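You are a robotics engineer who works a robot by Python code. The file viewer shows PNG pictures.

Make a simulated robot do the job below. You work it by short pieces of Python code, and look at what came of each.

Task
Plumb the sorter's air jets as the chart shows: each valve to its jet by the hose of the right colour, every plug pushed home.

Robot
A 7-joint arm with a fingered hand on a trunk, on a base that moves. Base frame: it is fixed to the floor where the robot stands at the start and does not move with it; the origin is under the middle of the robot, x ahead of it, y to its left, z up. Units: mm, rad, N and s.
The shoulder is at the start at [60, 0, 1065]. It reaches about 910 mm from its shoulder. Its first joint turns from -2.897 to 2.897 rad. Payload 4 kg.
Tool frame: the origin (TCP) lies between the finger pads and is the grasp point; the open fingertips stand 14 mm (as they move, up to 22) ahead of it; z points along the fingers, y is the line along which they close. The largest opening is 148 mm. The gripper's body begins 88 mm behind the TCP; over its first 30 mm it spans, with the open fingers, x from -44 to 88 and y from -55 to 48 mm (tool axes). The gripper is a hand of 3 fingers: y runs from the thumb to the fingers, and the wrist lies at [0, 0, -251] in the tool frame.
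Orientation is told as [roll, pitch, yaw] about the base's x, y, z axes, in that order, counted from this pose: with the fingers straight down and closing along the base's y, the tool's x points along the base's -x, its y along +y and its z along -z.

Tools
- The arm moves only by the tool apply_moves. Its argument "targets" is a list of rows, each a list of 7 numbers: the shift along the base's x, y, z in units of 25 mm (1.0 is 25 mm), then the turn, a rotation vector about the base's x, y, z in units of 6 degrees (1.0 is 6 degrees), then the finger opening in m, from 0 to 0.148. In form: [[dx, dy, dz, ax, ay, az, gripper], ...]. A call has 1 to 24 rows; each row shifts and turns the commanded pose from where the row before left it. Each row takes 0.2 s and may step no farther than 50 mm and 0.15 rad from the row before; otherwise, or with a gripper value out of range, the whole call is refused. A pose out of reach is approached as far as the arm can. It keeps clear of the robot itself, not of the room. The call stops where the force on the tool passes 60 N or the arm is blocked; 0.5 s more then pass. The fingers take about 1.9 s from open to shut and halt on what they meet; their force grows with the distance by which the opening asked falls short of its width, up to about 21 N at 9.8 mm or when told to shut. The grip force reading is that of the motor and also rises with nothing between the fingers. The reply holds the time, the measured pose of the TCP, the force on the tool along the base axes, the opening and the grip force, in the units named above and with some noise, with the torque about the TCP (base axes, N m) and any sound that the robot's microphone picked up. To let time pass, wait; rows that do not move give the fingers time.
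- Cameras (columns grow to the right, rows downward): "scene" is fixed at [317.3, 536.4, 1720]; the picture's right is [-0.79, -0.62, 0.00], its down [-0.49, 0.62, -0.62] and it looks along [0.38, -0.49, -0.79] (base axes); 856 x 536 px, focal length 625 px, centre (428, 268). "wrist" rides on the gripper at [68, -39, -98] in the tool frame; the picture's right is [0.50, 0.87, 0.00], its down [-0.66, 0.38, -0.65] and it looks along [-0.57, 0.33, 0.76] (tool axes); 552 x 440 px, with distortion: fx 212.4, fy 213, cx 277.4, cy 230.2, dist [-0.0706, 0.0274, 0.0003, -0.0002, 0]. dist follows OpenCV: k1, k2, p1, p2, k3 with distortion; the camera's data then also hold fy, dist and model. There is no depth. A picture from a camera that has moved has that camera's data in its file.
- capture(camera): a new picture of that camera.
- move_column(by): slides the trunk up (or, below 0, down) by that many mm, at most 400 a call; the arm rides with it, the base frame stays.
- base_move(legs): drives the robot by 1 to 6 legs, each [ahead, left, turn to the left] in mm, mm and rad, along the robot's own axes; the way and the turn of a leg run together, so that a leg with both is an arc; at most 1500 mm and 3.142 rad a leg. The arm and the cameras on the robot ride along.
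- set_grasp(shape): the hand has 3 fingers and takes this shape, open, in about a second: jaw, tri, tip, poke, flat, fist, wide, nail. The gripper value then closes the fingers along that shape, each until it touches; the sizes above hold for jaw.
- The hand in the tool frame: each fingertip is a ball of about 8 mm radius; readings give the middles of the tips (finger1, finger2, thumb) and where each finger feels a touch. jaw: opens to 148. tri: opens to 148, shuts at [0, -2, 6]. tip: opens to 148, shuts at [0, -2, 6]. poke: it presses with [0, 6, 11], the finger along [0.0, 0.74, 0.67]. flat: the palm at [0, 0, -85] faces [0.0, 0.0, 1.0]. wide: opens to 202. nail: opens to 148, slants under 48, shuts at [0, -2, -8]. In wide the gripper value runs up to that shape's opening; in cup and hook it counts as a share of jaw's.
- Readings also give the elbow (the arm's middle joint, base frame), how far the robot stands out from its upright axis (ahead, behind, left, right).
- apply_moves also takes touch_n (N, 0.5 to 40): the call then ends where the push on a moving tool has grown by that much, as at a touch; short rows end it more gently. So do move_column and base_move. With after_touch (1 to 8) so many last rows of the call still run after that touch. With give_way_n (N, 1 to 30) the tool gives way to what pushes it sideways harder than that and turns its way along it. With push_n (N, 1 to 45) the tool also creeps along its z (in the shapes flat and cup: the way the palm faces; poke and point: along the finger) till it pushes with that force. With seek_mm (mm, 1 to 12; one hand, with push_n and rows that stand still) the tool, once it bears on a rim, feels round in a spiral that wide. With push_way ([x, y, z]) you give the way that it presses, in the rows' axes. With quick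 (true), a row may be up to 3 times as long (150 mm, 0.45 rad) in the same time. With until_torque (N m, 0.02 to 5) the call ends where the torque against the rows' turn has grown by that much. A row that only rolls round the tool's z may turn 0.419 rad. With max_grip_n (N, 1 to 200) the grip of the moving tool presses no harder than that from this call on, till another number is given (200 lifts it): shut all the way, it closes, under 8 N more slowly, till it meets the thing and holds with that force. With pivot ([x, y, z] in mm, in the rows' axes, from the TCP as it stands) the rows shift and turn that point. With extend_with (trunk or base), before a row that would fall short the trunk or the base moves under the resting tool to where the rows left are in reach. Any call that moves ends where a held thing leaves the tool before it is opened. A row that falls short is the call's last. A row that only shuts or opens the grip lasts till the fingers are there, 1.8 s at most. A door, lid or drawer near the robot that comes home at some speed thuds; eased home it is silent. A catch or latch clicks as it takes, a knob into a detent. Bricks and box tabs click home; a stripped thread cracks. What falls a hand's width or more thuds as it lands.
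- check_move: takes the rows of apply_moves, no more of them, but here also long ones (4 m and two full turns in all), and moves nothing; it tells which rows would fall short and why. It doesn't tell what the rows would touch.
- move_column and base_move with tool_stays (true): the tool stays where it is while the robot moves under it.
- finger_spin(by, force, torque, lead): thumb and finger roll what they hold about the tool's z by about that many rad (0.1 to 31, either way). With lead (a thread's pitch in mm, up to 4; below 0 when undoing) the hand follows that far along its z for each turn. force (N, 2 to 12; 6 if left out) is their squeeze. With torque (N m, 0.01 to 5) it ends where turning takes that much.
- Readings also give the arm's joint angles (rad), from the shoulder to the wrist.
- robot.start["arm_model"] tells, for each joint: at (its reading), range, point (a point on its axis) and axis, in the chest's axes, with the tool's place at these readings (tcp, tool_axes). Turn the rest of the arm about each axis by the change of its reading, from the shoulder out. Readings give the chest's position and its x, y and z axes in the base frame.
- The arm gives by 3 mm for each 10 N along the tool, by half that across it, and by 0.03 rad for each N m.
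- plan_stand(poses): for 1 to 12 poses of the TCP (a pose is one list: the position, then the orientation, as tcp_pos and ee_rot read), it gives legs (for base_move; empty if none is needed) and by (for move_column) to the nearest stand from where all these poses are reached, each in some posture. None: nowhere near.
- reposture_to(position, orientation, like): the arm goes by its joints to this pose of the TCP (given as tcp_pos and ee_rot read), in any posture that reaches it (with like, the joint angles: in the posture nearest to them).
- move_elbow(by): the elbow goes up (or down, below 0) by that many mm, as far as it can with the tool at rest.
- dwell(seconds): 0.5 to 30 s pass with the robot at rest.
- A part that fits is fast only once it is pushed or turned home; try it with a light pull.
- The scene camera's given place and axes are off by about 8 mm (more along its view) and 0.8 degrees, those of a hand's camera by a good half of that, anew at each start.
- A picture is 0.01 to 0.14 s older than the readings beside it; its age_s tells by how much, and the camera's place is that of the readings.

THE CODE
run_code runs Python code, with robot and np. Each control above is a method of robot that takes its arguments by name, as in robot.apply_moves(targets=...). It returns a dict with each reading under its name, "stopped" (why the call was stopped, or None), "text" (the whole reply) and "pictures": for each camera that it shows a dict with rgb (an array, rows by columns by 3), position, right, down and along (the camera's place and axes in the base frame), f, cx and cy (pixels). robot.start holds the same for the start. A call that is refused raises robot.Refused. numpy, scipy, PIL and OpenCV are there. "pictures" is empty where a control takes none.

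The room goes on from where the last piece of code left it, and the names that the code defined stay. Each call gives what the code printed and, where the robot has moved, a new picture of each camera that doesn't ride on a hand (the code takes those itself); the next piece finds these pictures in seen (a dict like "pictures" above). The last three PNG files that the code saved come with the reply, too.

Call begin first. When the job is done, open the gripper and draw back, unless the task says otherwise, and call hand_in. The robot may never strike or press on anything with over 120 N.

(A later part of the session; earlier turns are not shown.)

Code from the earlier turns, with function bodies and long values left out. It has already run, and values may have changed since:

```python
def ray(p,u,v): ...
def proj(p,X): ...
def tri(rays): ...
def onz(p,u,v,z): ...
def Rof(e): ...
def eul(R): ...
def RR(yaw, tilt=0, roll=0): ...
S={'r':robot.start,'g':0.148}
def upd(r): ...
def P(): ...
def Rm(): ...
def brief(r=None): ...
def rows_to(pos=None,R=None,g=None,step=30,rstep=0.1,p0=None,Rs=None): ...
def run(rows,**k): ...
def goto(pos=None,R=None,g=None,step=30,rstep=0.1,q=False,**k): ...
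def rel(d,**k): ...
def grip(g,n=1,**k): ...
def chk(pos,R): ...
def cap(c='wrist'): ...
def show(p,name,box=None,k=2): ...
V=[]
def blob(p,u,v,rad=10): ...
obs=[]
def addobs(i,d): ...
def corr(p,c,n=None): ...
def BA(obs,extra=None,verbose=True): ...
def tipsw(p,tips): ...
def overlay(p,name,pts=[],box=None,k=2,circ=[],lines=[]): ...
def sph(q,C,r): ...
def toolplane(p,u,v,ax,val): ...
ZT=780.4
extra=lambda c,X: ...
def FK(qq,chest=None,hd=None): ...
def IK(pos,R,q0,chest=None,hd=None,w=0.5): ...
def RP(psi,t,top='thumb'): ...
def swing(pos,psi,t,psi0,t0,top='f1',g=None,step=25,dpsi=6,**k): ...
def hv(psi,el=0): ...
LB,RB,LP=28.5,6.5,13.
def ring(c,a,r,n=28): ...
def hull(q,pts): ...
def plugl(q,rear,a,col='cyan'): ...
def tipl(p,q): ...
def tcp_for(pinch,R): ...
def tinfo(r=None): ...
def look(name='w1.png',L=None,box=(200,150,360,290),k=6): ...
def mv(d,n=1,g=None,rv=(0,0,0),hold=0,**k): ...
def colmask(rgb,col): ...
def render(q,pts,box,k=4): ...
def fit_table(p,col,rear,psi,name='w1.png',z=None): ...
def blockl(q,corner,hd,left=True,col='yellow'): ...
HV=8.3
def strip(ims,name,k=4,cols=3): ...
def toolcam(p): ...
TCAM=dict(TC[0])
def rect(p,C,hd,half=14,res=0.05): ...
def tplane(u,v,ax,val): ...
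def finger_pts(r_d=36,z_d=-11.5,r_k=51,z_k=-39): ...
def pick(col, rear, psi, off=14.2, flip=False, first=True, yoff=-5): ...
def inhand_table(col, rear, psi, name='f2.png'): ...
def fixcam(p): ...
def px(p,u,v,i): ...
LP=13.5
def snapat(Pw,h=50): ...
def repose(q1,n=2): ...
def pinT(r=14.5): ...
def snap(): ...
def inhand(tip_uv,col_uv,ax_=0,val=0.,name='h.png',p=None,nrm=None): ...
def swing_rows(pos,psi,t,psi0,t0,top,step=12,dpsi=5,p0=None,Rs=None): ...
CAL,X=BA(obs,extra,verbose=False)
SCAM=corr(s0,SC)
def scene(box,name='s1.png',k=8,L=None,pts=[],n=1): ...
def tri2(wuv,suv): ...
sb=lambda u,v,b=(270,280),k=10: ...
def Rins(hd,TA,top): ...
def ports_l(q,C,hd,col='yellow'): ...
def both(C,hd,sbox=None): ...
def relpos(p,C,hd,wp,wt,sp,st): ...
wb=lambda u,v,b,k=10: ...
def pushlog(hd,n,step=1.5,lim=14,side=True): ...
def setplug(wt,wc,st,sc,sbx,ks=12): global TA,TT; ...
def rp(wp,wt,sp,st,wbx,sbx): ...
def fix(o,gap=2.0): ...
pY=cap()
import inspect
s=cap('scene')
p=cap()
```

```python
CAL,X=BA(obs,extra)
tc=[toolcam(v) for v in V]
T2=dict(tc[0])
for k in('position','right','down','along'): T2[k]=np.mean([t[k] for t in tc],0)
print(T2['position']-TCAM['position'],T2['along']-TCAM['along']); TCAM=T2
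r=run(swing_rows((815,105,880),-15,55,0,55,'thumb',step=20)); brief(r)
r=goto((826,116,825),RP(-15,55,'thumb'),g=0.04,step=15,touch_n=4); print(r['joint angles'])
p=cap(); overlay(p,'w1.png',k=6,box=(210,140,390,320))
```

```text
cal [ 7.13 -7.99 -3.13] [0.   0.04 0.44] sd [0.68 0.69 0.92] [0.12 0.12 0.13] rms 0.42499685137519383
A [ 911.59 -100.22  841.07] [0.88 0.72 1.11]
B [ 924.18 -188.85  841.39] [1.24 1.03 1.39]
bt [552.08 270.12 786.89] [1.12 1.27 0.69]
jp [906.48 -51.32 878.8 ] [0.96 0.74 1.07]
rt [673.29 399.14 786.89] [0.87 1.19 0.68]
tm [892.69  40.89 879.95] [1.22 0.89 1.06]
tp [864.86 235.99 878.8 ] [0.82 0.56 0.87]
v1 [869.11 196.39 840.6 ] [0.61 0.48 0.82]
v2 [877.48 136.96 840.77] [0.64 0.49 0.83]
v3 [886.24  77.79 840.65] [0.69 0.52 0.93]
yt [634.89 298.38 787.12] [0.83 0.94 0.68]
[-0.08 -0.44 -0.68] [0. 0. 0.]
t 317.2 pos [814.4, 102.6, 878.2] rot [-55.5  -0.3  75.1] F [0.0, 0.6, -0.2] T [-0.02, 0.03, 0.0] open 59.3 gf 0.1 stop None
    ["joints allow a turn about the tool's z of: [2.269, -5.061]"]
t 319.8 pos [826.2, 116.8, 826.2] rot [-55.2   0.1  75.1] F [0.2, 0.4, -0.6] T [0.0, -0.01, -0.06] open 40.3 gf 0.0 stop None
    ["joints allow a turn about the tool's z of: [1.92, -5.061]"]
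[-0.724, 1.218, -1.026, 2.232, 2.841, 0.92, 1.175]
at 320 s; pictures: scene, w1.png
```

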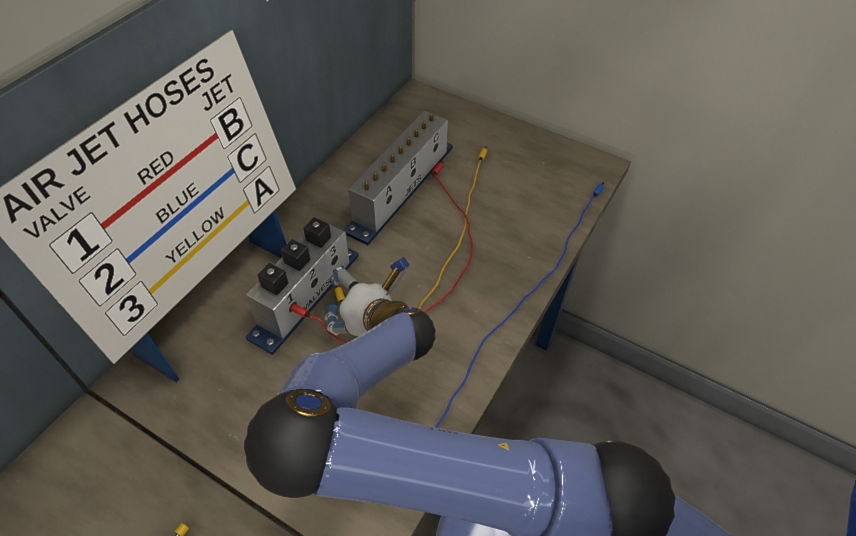

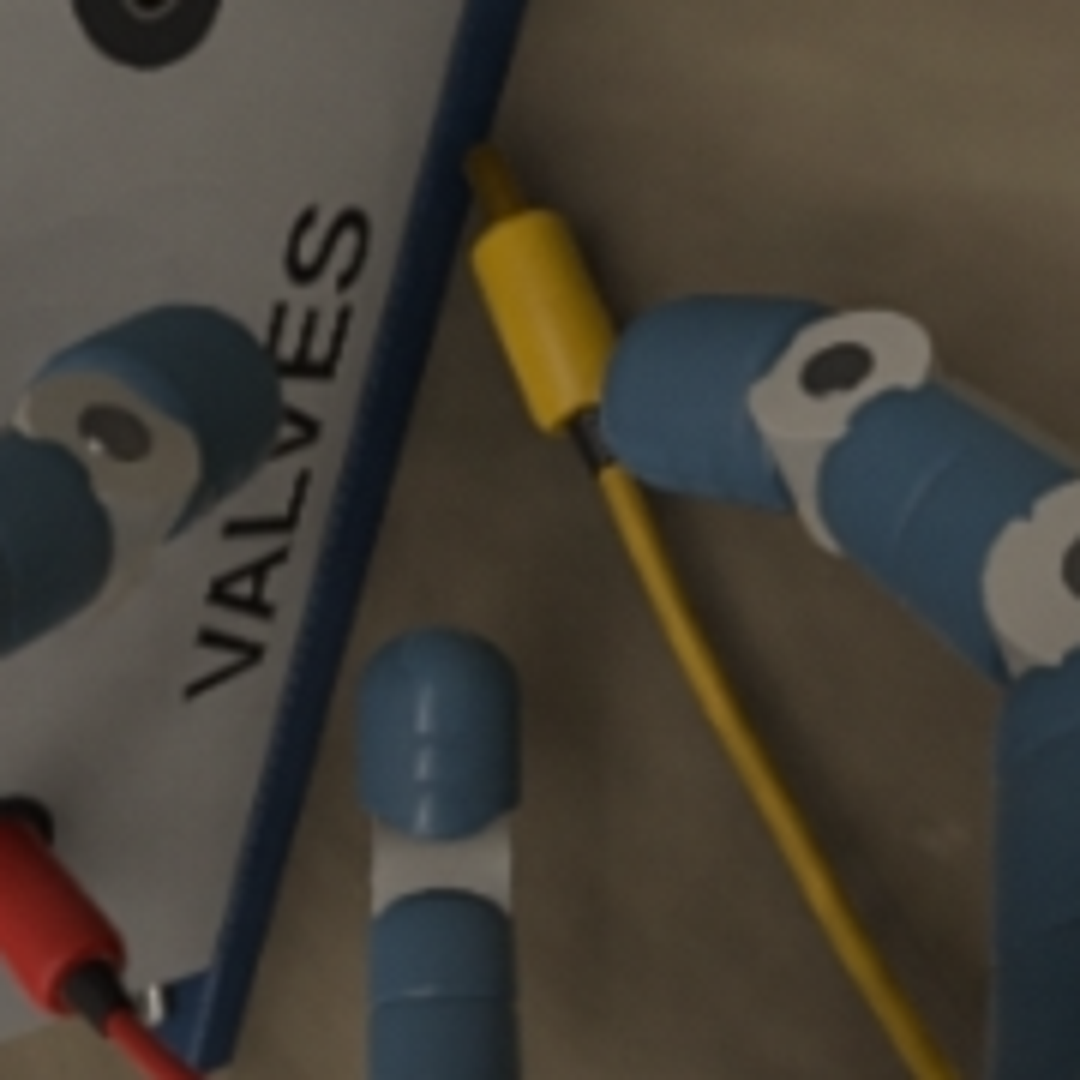

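```python
def flat(p,tip,col,box,k,name='w1.png'):
    q=corr(p,CAL); t=onz(q,*wb(*tip,box,k),ZT+6.5); c=onz(q,*wb(*col,box,k),ZT+6.5)
    a=(t-c)/np.linalg.norm(t-c); rear=(t+c)/2-a*((LB+LP+8)/2-8); psi=np.degrees(np.arctan2(a[1],a[0]))
    print('tip',t,'col',c,'len',np.linalg.norm(t-c),'rear',rear,'psi',psi)
    overlay(p,name,lines=plugl(q,rear,a),box=box,k=k); return rear,psi
rear,psi=flat(p,(482,154),(617,470),(210,140,390,320),6)
print(LB,LP,RB)
```

```text
tip [880.51  88.22 786.9 ] col [837.72 114.25 786.9 ] len 50.08168085014035 rear [844.59 110.07 786.9 ] psi -31.32564486187389
28.5 13.5 6.5
at 320 s; pictures: w1.png
```

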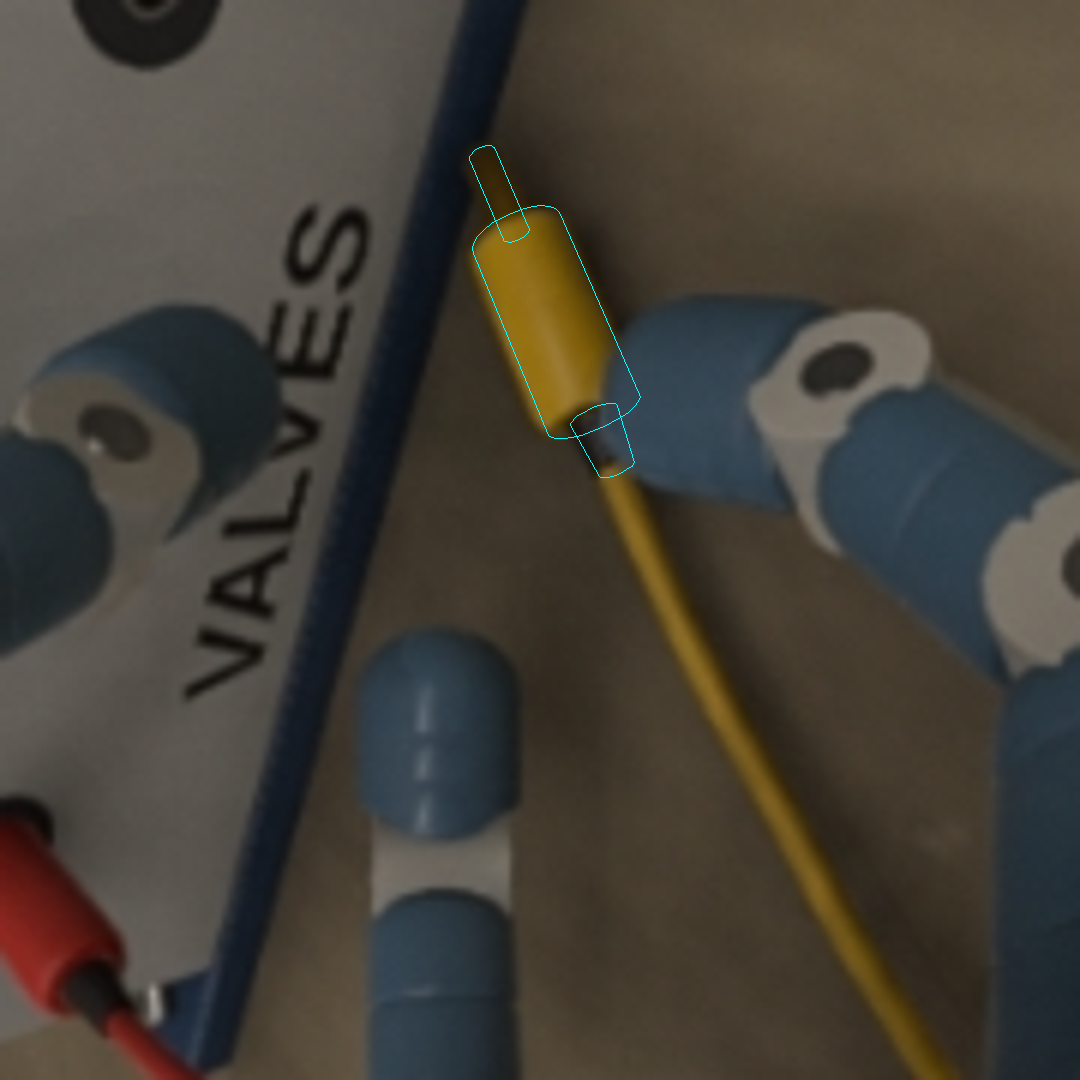

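```python
ps=-29
Rg=RP(ps,56,'thumb'); pin=rear+8.5*hv(psi); pin[2]=ZT+8.4; tg=pin-Rg@pinT(); print(tg)
chk(tg,Rg)
r=goto(tg+[0,0,25],Rg,g=0.03,step=8,rstep=.06,touch_n=3); print(r['joint angles'])
r=goto(tg+[0,0,9],Rg,g=0.03,step=8,touch_n=3); print(r['joint angles'])
p=cap(); q=corr(p,CAL); overlay(p,'w1.png',k=7,box=(215,165,345,305),lines=plugl(q,rear,hv(psi)))
scene((270,240,420,380),k=6)
```

```text
[851.34 105.94 797.94]
every row is in reach
fingertips at the last pose, as now bent (base frame): [[837.0, 88.0, 782.0], [860.0, 130.0, 782.0], [870.0, 98.0, 817.0]]
t 321.6 pos [850.8, 107.5, 822.3] rot [-55.8  -0.2  60.8] F [0.1, 0.7, 0.4] T [0.02, 0.02, 0.03] open 29.2 gf 0.1 stop None
    ["joints allow a turn about the tool's z of: [1.396, -1.92]"]
[-0.834, 1.323, -1.087, 2.098, 2.871, 0.59, 1.477]
t 322.7 pos [852.0, 105.8, 808.0] rot [-55.6   0.3  61. ] F [-0.4, -0.3, -0.2] T [-0.02, 0.0, 0.01] open 29.3 gf 0.2 stop None
    ["joints allow a turn about the tool's z of: [1.396, -1.745]"]
[-0.852, 1.429, -1.112, 2.072, 2.847, 0.609, 1.59]
at 323 s; pictures: scene, w1.png, s1.png
```

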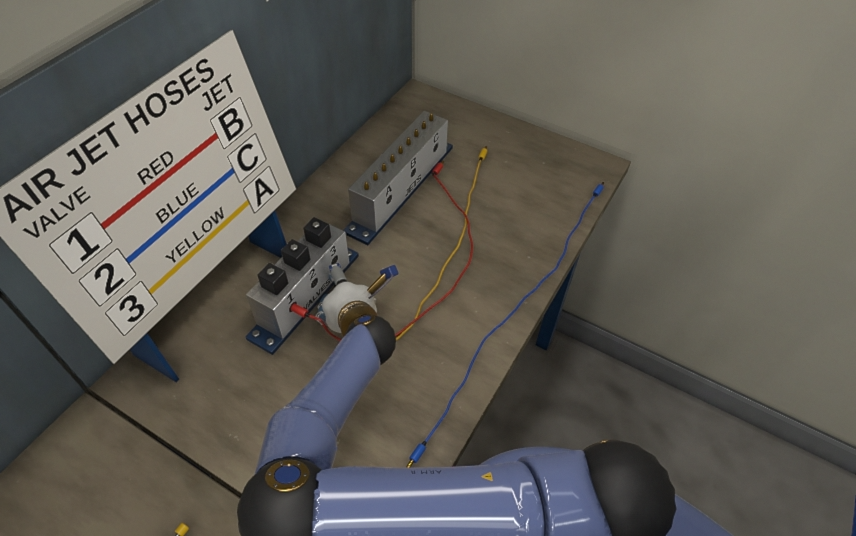

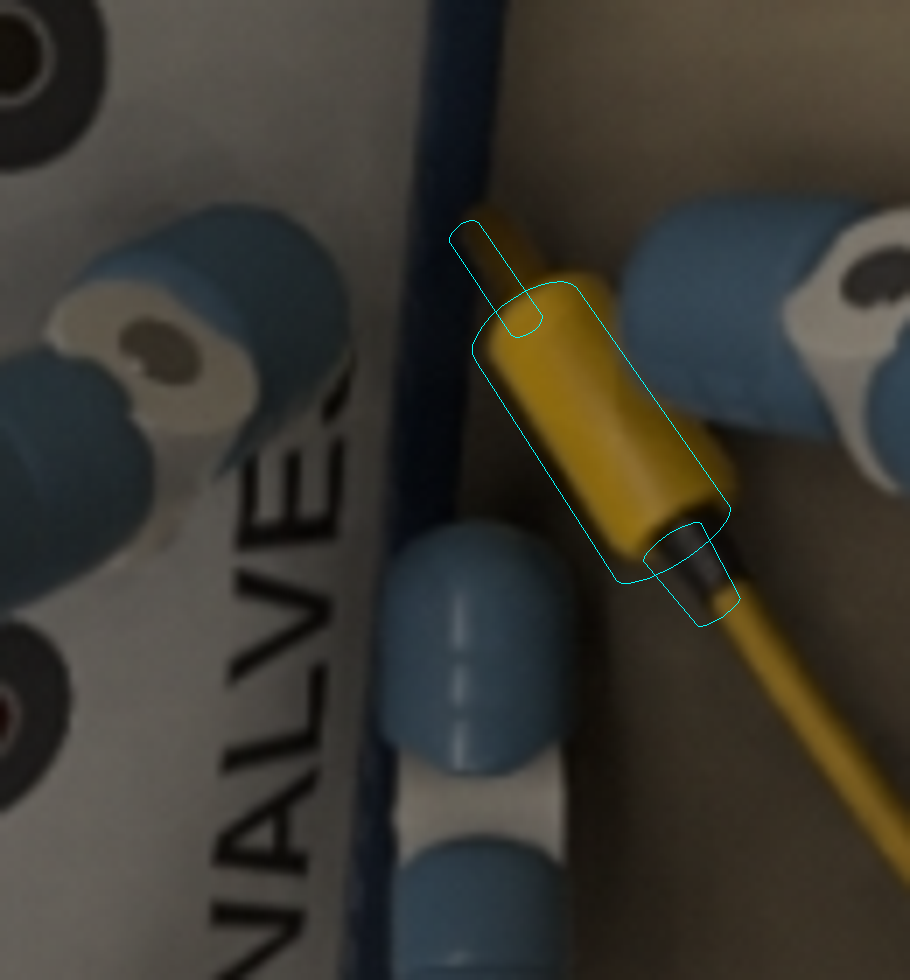

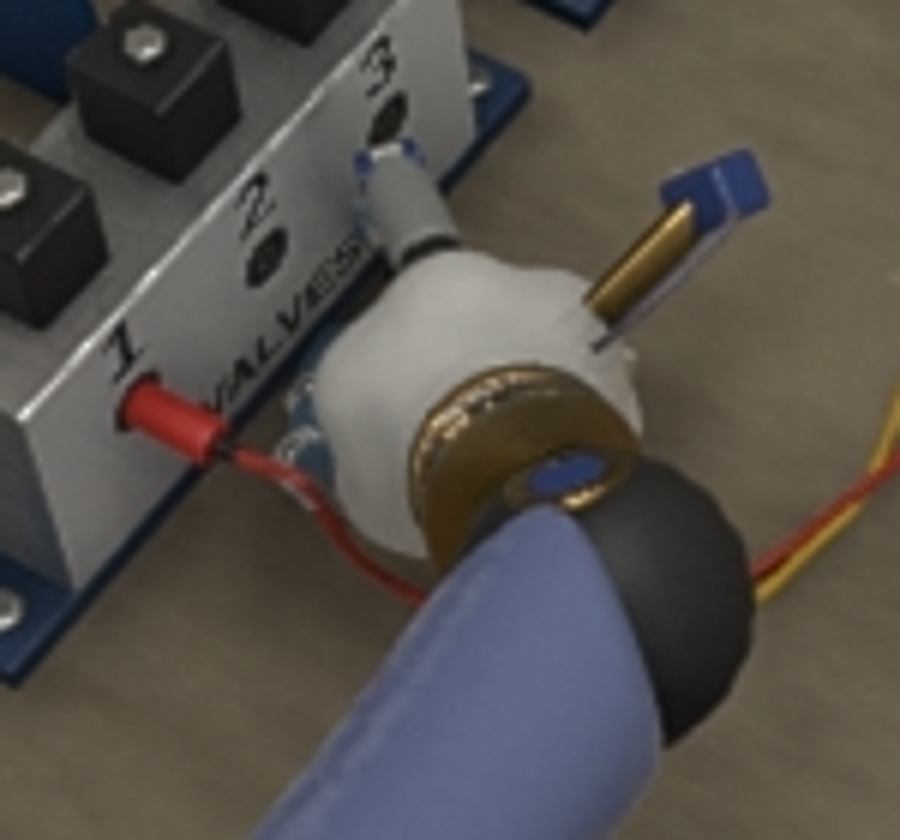

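```python
rear,psi=flat(p,(484,216),(729,596),(215,165,345,305),7,'f1.png')
def pencil(rear,psi,ps,t=56,top='thumb',off=8.5):
    Rg=RP(ps,t,top); pin=rear+off*hv(psi); pin[2]=ZT+8.4; tg=pin-RP(ps,t,'thumb')@pinT()
    d=tg+[0,0,7]-P(); print('corr',d)
    mv(d,1,g=0.022,hold=2)
    ims=[snap()]
    mv([0,0,-10],8,touch_n=4)
    mv([0,0,0],3,push_n=4,push_way=[0,0,-1]); ims.append(snap())
    r=run([[0,0,-.8/25,0,0,0,0]]*2+[[0,0,0,0,0,0,0]]*4,max_grip_n=5); brief(r); tinfo(r); ims.append(snap())
    mv([0,0,0],3,push_n=4,push_way=[0,0,-1]); ims.append(snap())
    mv([0,0,6],3,hold=1); ims.append(snap())
    strip(ims,'w2.png')
pencil(rear,psi,-29)
```

```text
tip [878.18  85.81 786.9 ] col [837.09 112.36 786.9 ] len 48.91230989903978 rear [843.36 108.31 786.9 ] psi -32.87212065786637
corr [-2.02 -1.82 -3.06]
t 323.7 pos [851.4, 103.0, 804.4] rot [-55.6   0.3  61. ] F [-0.3, 0.7, 0.2] T [0.01, 0.0, -0.04] open 22.4 gf 0.0 stop None
    ['mean force: [-0.32, -0.01, -0.23]', "joints allow a turn about the tool's z of: [1.396, -1.571]"]
tips [[12.6, 7.6, 4.4], [-12.1, 7.1, 3.8], [0.1, -16.2, 4.8]] touch None meanF [-0.32, -0.01, -0.23]
t 325.9 pos [850.8, 104.1, 798.6] rot [-55.7   0.2  61. ] F [0.9, -0.1, 3.4] T [0.06, -0.02, 0.02] open 22.4 gf 0.1 stop stopped in row 7: the force on the tool changed by as much as was asked; the commanded pose now lies on the row's line, as far along as the tool got
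    ['touch: [[19.2, 16.0, 10.6], [-18.6, 14.8, 11.0], -]', "joints allow a turn about the tool's z of: [1.396, -1.396]", "stopped in row 7: the force on the tool changed by as much as was asked; the commanded pose now lies on the row's line, as far along as the tool got"]
tips [[15.8, 9.5, 5.1], [-16.3, 8.1, 4.6], [0.4, -19.3, 6.2]] touch [[19.2, 16.0, 10.6], [-18.6, 14.8, 11.0], None] meanF None
t 326.9 pos [849.0, 106.3, 799.4] rot [-55.8   0.2  60.8] F [0.7, -1.0, 4.0] T [-0.03, -0.06, 0.0] open 22.2 gf 0.0 stop None
    ['mean force: [0.72, -0.75, 5.04]', 'touch: [[19.1, 16.1, 10.8], [-18.8, 15.3, 11.6], -]', "joints allow a turn about the tool's z of: [1.396, -1.222]"]
tips [[16.0, 9.2, 6.0], [-16.2, 8.3, 5.6], [0.4, -19.3, 6.2]] touch [[19.1, 16.1, 10.8], [-18.8, 15.3, 11.6], None] meanF [0.72, -0.75, 5.04]
t 329.1 pos [850.7, 104.9, 797.5] rot [-55.5   0.3  61. ] F [-0.5, 0.0, 2.1] T [-0.01, -0.03, 0.0] open 6.4 gf 4.7 stop None
    ['mean force: [0.08, 0.17, 1.2]', 'touch: [[6.3, 5.8, 6.8], [-7.3, 7.1, 6.3], [-0.9, -2.1, 9.1]]', "joints allow a turn about the tool's z of: [1.396, -1.222]"]
tips [[12.1, 5.6, 6.1], [-13.3, 5.9, 6.1], [0.1, -7.2, 5.1]] touch [[6.3, 5.8, 6.8], [-7.3, 7.1, 6.3], [-0.9, -2.1, 9.1]] meanF [0.08, 0.17, 1.2]
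t 329.9 pos [850.6, 105.0, 797.3] rot [-55.7   0.3  61.1] F [0.8, -0.7, 3.9] T [0.01, -0.02, 0.03] open 6.4 gf 5.1 stop None
    ['mean force: [0.21, 0.08, 2.7]', 'touch: [[6.0, 5.4, 6.3], [-7.5, 6.4, 6.7], [-1.0, -2.1, 7.9]]', "joints allow a turn about the tool's z of: [1.396, -1.047]"]
tips [[12.1, 5.6, 6.1], [-13.3, 5.9, 6.1], [0.1, -7.2, 5.1]] touch [[6.0, 5.4, 6.3], [-7.5, 6.4, 6.7], [-1.0, -2.1, 7.9]] meanF [0.21, 0.08, 2.7]
t 331.2 pos [850.5, 106.1, 803.1] rot [-55.5   0.2  61. ] F [-0.6, 0.1, 0.1] T [-0.01, -0.01, 0.02] open 7.0 gf 5.3 stop None
    ['touch: [[6.5, 6.9, 6.0], [-7.4, 7.0, 6.0], [-1.2, -2.0, 7.9]]', "joints allow a turn about the tool's z of: [1.396, -1.222]"]
tips [[11.6, 6.0, 4.5], [-13.3, 5.9, 6.1], [0.1, -5.6, 4.7]] touch [[6.5, 6.9, 6.0], [-7.4, 7.0, 6.0], [-1.2, -2.0, 7.9]] meanF None
at 331 s; pictures: scene, f1.png, w2.png
```

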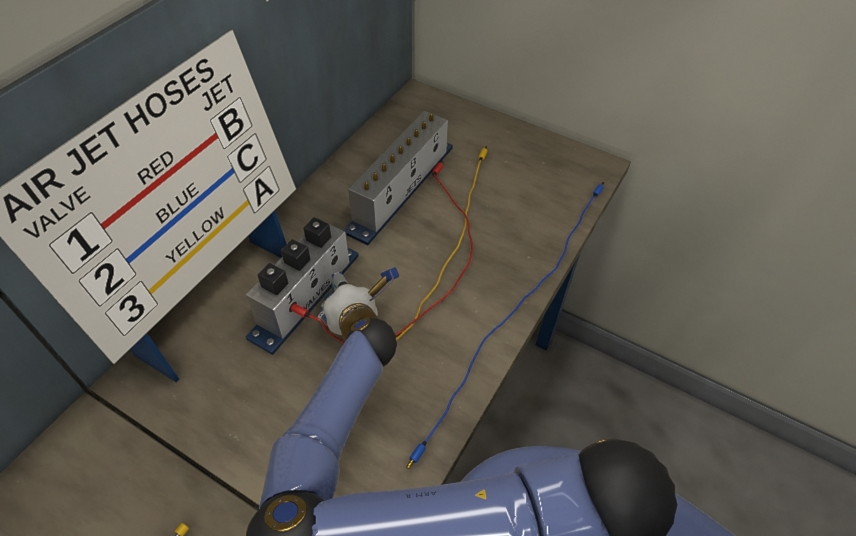

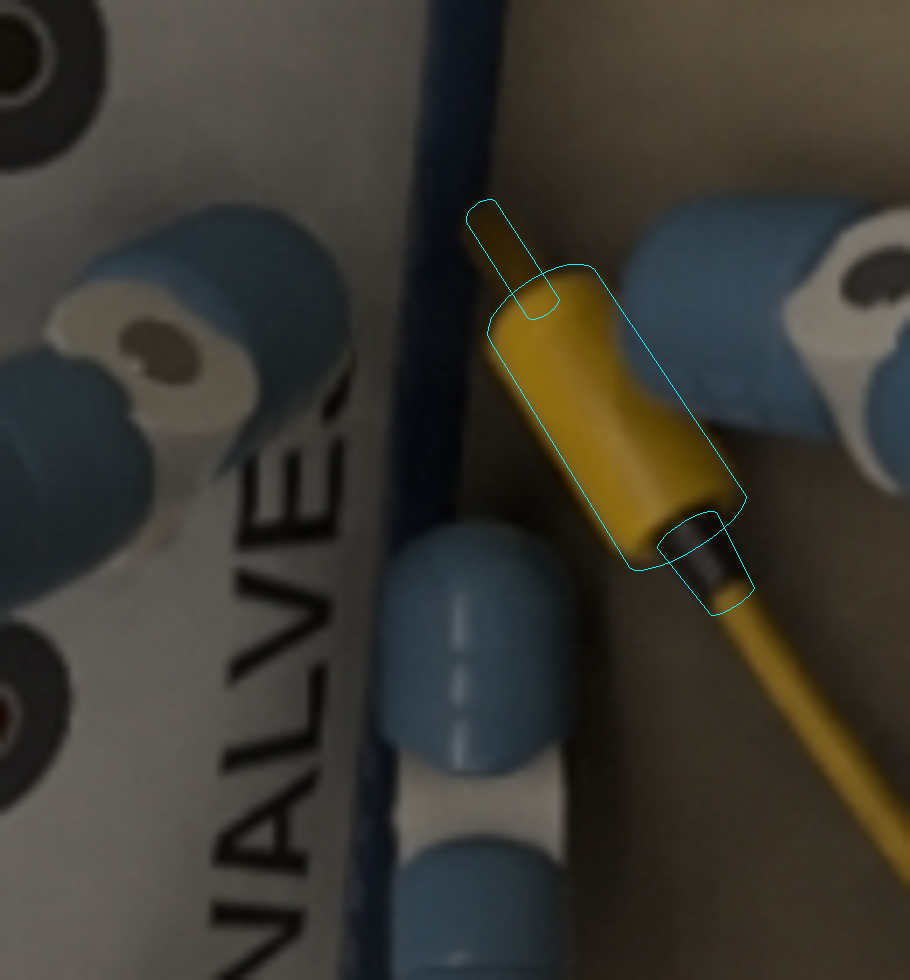

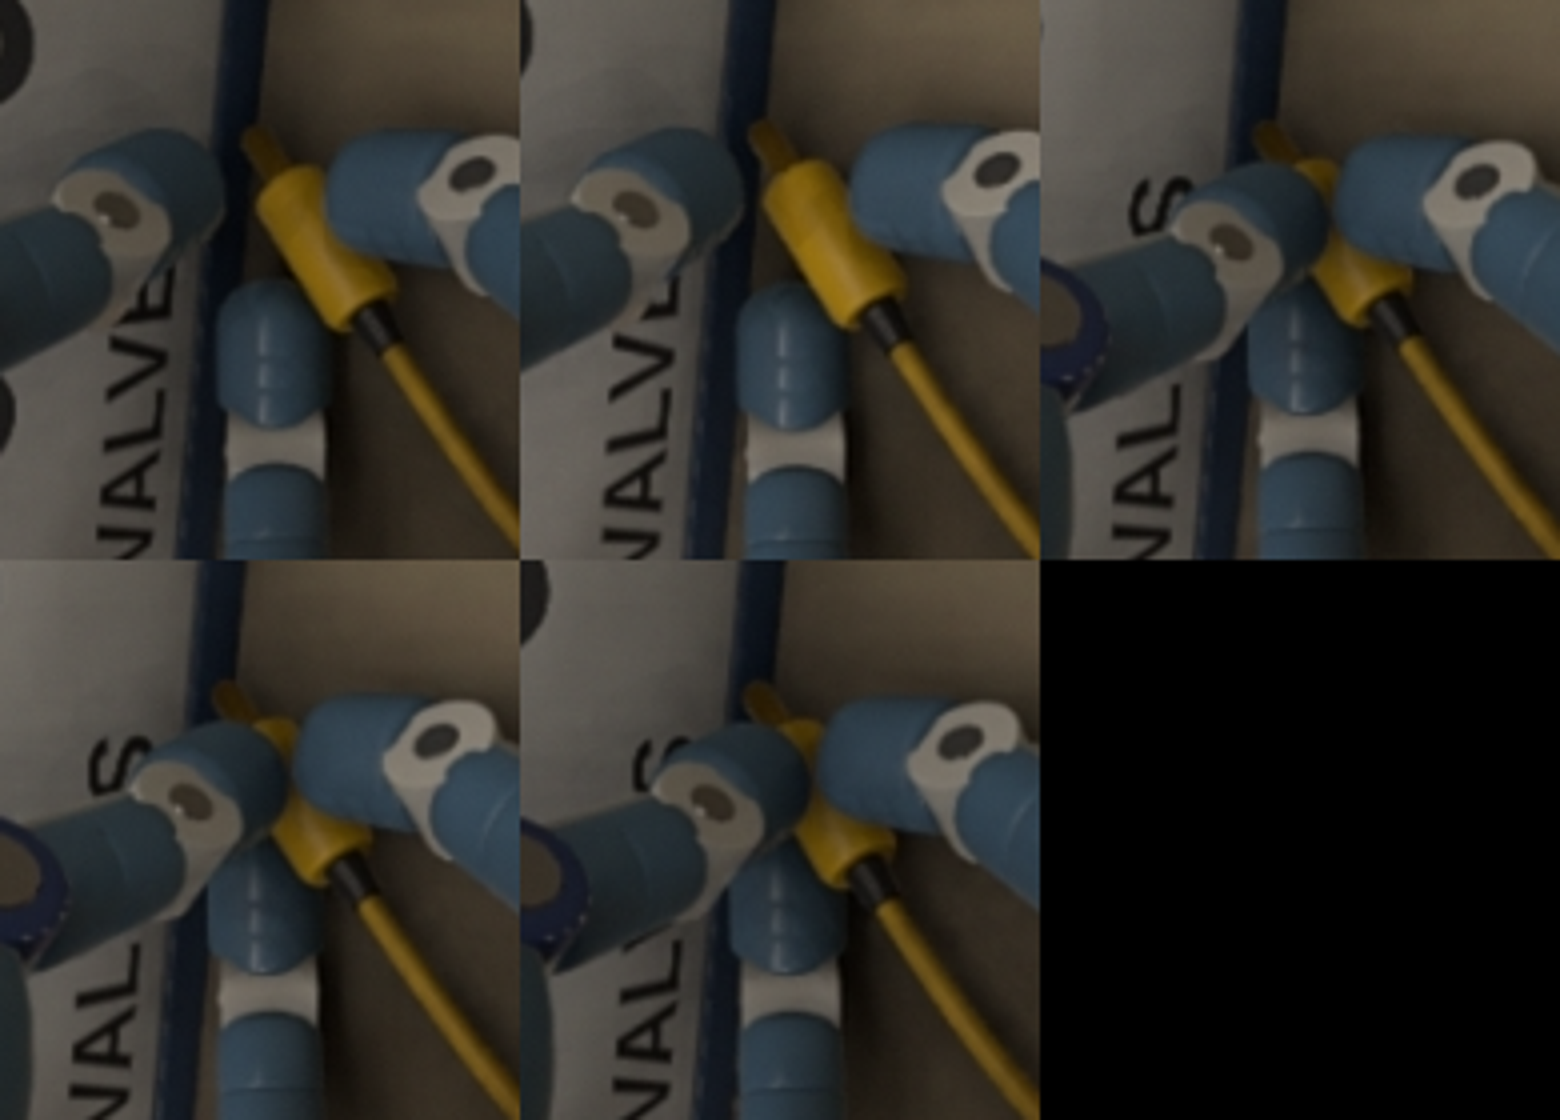

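```python
mv(-15*hv(-10)+[0,0,30],5)
r=run(swing_rows((850,30,915),-24,56,-29,56,'thumb',step=12)); brief(r); tinfo()
JP=X['jp'].copy(); HC=-24
def overcorner(hc,t=56,top='thumb',a=1.5,h=8,corner=None):
    corner=JP if corner is None else corner
    Rg=RP(hc,t,top); pin=corner-a*hv(hc)+[0,0,8+h]; return pin-RP(hc,t,'thumb')@pinT(12.5),Rg
tg,Rg=overcorner(HC,h=8); print(tg)
goto(tg+[0,0,10],Rg,step=12,touch_n=3); goto(tg,Rg,step=4,touch_n=2); tinfo(); print(S['r']['joint angles'])
def cornerview(corner=None,left=True):
    corner=JP if corner is None else corner
    p=cap(); q=corr(fixcam(p),CAL)
    overlay(p,'w1.png',k=7,box=(215,165,345,305),lines=blockl(q,corner,7.4,left))
    c=proj(SCAM,corner).astype(int); box=(c[0]-35,c[1]-35,c[0]+45,c[1]+45); print(box)
    scene(box,k=12,n=3,pts=[corner]); return p
p=cornerview()
```

```text
t 332.7 pos [836.2, 107.6, 830.7] rot [-55.5   0.2  61. ] F [-0.1, 0.8, -0.2] T [-0.03, -0.02, -0.01] open 7.4 gf 5.1 stop None
    ['touch: [[5.8, 7.5, 5.9], [-7.1, 6.4, 5.5], [0.0, -0.5, 7.6]]', "joints allow a turn about the tool's z of: [1.396, -1.396]"]
tips [[12.2, 5.9, 5.6], [-13.3, 5.9, 6.1], [-0.3, -7.4, 5.1]] touch [[5.8, 7.5, 5.9], [-7.1, 6.4, 5.5], [0.0, -0.5, 7.6]] meanF None
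t 335.2 pos [848.7, 29.8, 915.2] rot [-56.2   0.   66.1] F [0.1, -0.3, -0.1] T [0.01, -0.01, 0.0] open 7.4 gf 5.5 stop None
    ['touch: [[6.3, 7.4, 6.3], [-7.2, 6.7, 6.4], [0.1, -1.6, 8.1]]', "joints allow a turn about the tool's z of: [2.269, -5.236]"]
tips [[12.2, 5.9, 5.6], [-13.1, 5.7, 4.6], [-0.3, -7.4, 5.1]] touch [[6.3, 7.4, 6.3], [-7.2, 6.7, 6.4], [0.1, -1.6, 8.1]] meanF None
[904.06 -50.24 903.12]
t 339.4 pos [906.9, -50.7, 914.3] rot [-56.1   0.   66.1] F [0.2, 0.4, -0.7] T [0.02, 0.0, 0.03] open 6.5 gf 5.3 stop None
    ['touch: [[6.3, 6.7, 5.8], [-7.3, 6.6, 5.9], [0.6, -0.3, 9.4]]', "joints allow a turn about the tool's z of: [2.618, -5.411]"]
t 340.3 pos [902.9, -50.3, 903.4] rot [-56.1  -0.1  66.1] F [0.6, 1.5, 0.3] T [-0.01, 0.0, -0.02] open 6.5 gf 5.1 stop None
    ['touch: [[6.3, 5.3, 5.3], [-7.2, 7.3, 6.4], [-1.5, -0.6, 8.9]]', "joints allow a turn about the tool's z of: [2.443, -5.236]"]
tips [[11.8, 4.1, 5.1], [-13.1, 5.7, 4.6], [-0.3, -7.4, 5.1]] touch [[6.3, 5.3, 5.3], [-7.2, 7.3, 6.4], [-1.5, -0.6, 8.9]] meanF None
[-0.424, 1.428, -1.367, 1.808, 2.478, 0.918, 1.737]
(np.int64(337), np.int64(165), np.int64(417), np.int64(245))
at 340 s; pictures: scene, w1.png, s1.png
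```

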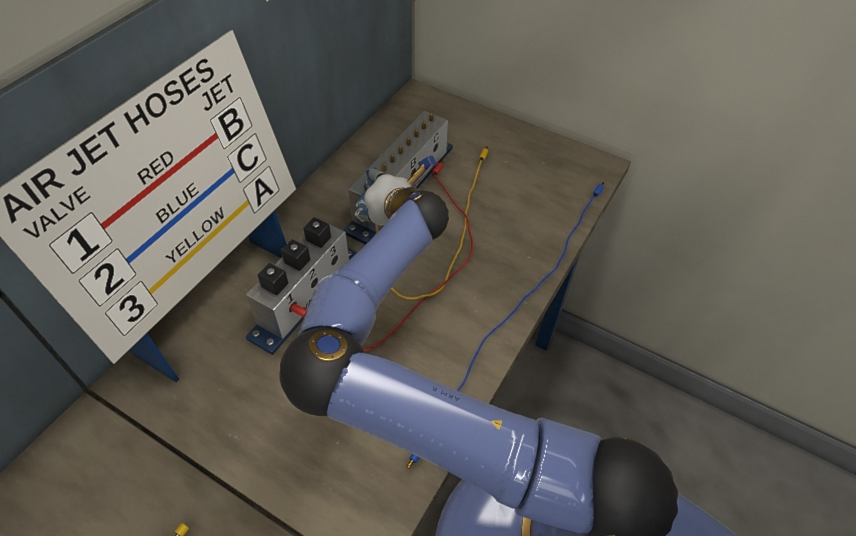

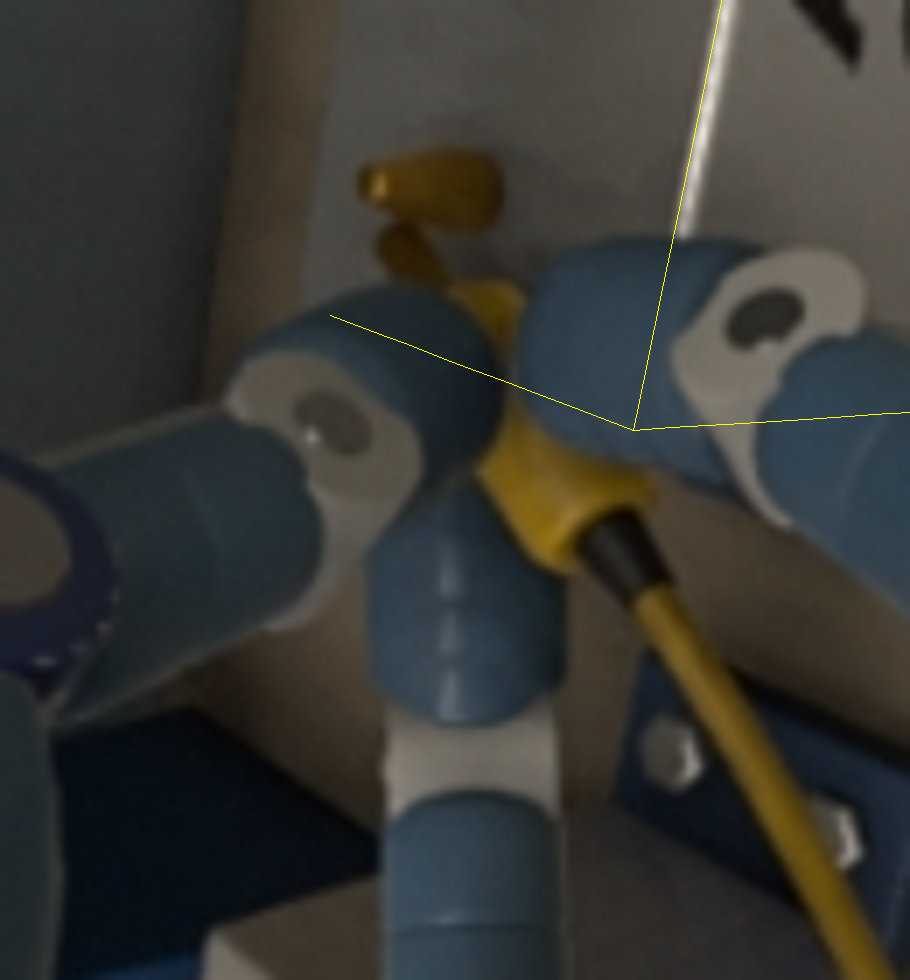

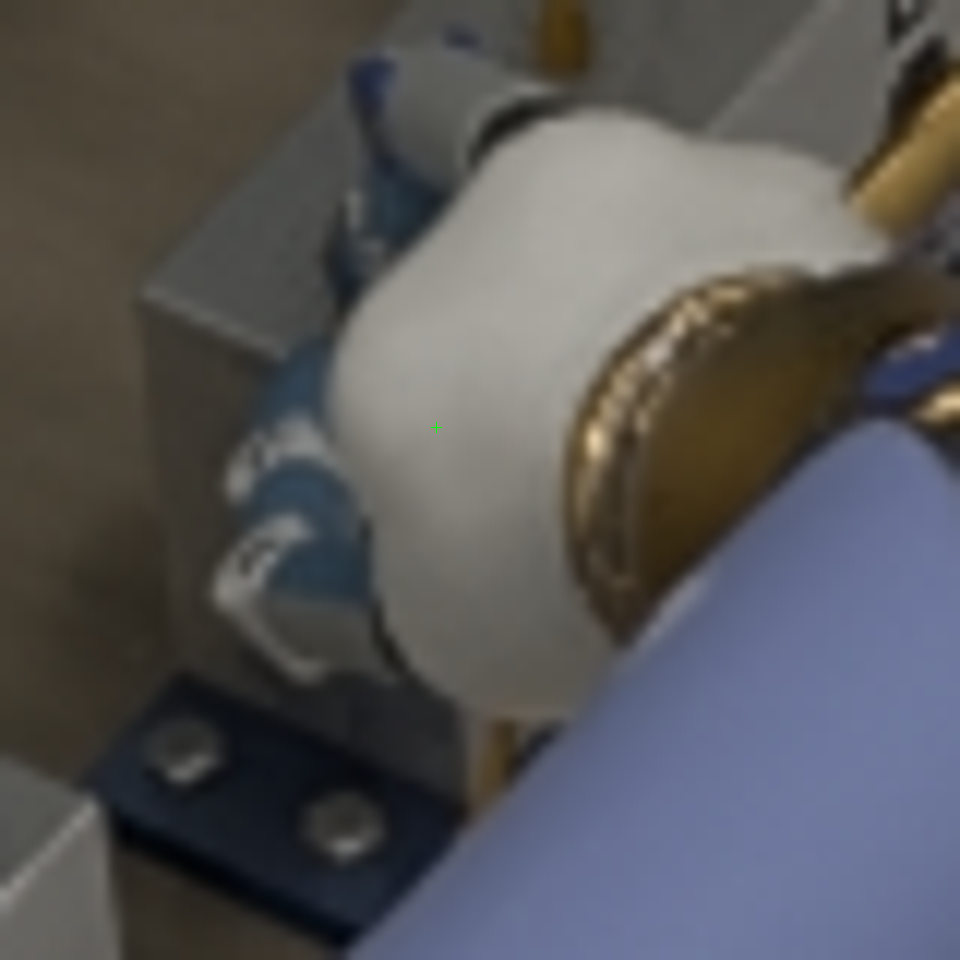

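```python
def downlog(n,step=1.5,lim=7,rmax=11):
    ims=[]
    for i in range(n):
        r=run([[0,0,-step/25,0,0,0,S['g']]]+[[0,0,0,0,0,0,S['g']]]*3)
        F=np.array(r.get('mean force',r['wrist_force']))
        print(i,r['tcp_pos'],'F',F,'op',r['opening'],'gf',r['grasp_force'],r['fingertips'],r.get('touch'))
        ims.append(snap())
        if F[2]>lim or r['stopped'] or -r['fingertips'][2][1]>rmax+.5: break
    strip(ims,'w2.png',k=3,cols=4)
downlog(8,lim=5)
```

```text
0 [901.6, -49.6, 901.6] F [-0.16  0.75  0.71] op 6.5 gf 5.0 [[11.5, 5.1, 6.0], [-13.1, 5.7, 4.6], [-0.3, -7.4, 5.1]] [[6.4, 6.4, 5.9], [-7.0, 5.6, 6.1], [-0.8, -0.9, 8.9]]
1 [902.3, -47.4, 899.2] F [-0.58  0.76  0.71] op 6.5 gf 5.4 [[11.5, 5.1, 6.0], [-13.1, 5.7, 4.6], [-0.3, -7.4, 5.1]] [[5.9, 6.2, 5.5], [-6.8, 6.0, 6.4], [-1.3, -1.4, 8.3]]
2 [902.6, -47.6, 898.7] F [-0.52  1.51  1.76] op 6.5 gf 5.2 [[11.5, 5.1, 6.0], [-13.0, 4.7, 5.8], [-0.3, -7.4, 5.1]] [[5.4, 5.7, 5.8], [-7.3, 6.5, 6.1], [-0.8, -2.3, 9.1]]
3 [902.0, -47.4, 898.3] F [-0.44  1.68  3.88] op 6.5 gf 5.0 [[12.3, 4.7, 5.2], [-13.0, 4.7, 5.8], [-0.3, -7.4, 5.1]] [[5.7, 5.8, 6.2], [-7.1, 5.3, 6.0], [-1.1, -1.3, 8.7]]
4 [902.0, -47.7, 897.8] F [-0.98  1.57  5.79] op 7.0 gf 5.0 [[12.5, 4.8, 5.1], [-12.7, 4.1, 5.2], [-0.9, -7.6, 4.9]] [[6.0, 4.5, 6.6], [-7.0, 5.0, 6.3], [-1.1, -2.9, 8.5]]
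at 345 s; pictures: scene, w2.png
```

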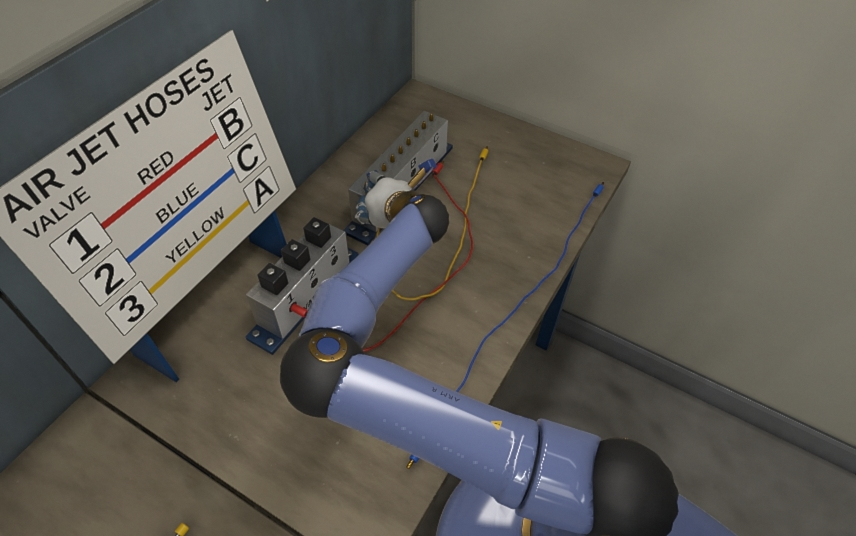

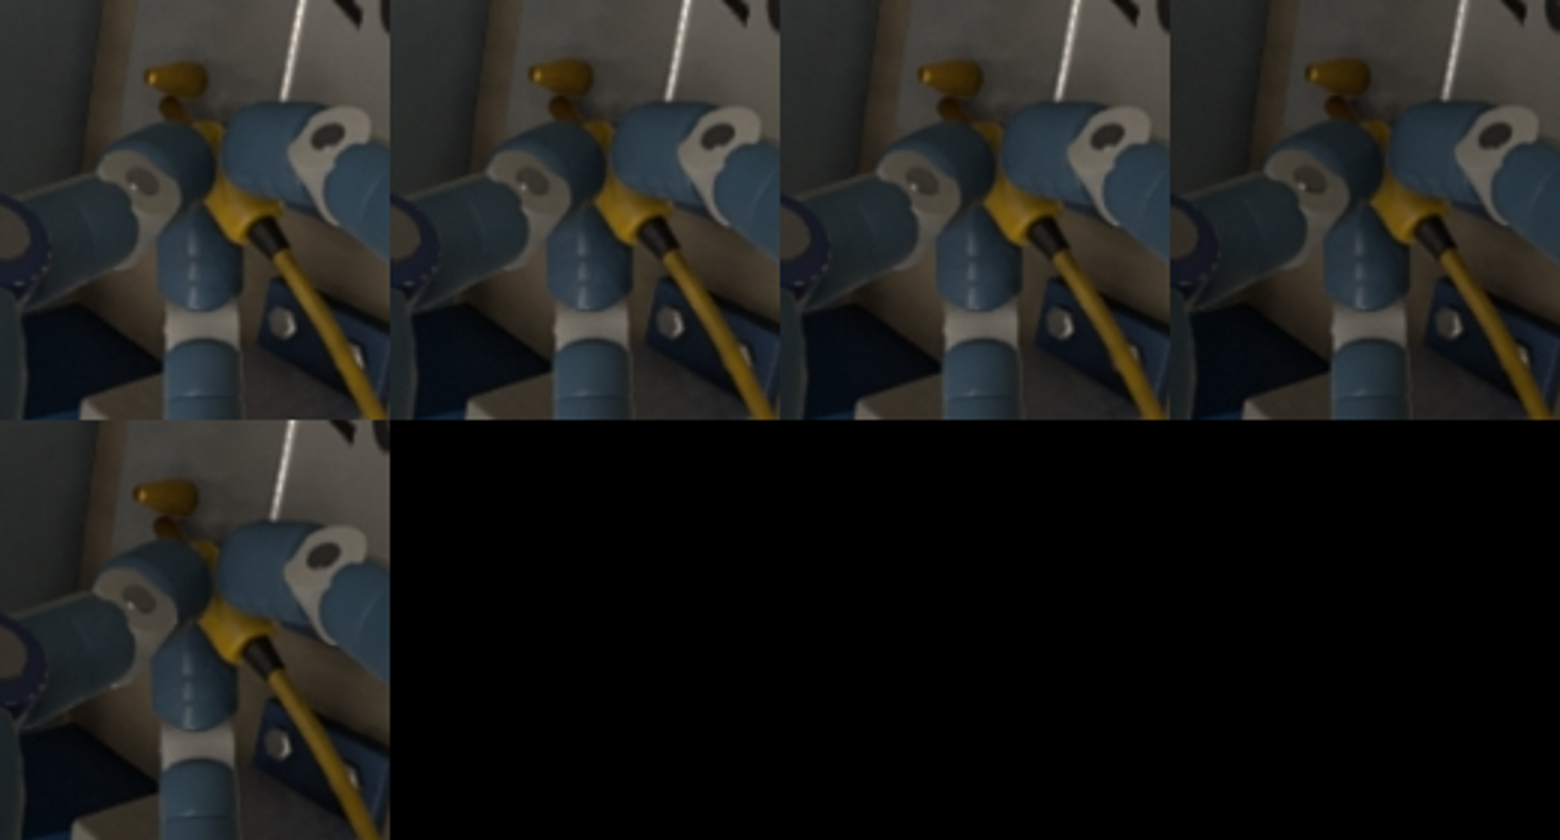

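```python
r=mv([0,0,0],4,max_grip_n=2.5); i0=snap()
downlog(3,step=1.0,lim=7)
p=cap(); q=corr(fixcam(p),CAL); overlay(p,'w1.png',k=7,box=(215,165,345,305),lines=blockl(q,JP,7.4))
```

```text
t 346.1 pos [902.0, -47.7, 898.0] rot [-56.3   0.1  66.1] F [-1.3, 2.6, 5.1] T [0.04, 0.0, 0.0] open 7.1 gf 2.6 stop None
    ['mean force: [-0.97, 2.03, 5.56]', 'touch: [[6.2, 5.6, 6.5], [-7.6, 6.4, 5.7], [-0.9, -3.2, 9.2]]', "joints allow a turn about the tool's z of: [2.443, -5.236]"]
tips [[12.4, 5.1, 5.2], [-13.0, 4.6, 4.5], [0.2, -8.5, 5.8]] touch [[6.2, 5.6, 6.5], [-7.6, 6.4, 5.7], [-0.9, -3.2, 9.2]] meanF [-0.97, 2.03, 5.56]
0 [901.7, -48.1, 898.7] F [-0.85  2.    9.17] op 6.3 gf 2.1 [[11.9, 5.3, 5.7], [-13.0, 4.6, 4.5], [0.2, -8.5, 5.8]] [[6.5, 5.8, 5.4], [-7.7, 4.8, 6.2], [-0.6, -3.6, 8.4]]
at 347 s; pictures: scene, w2.png, w1.png
```

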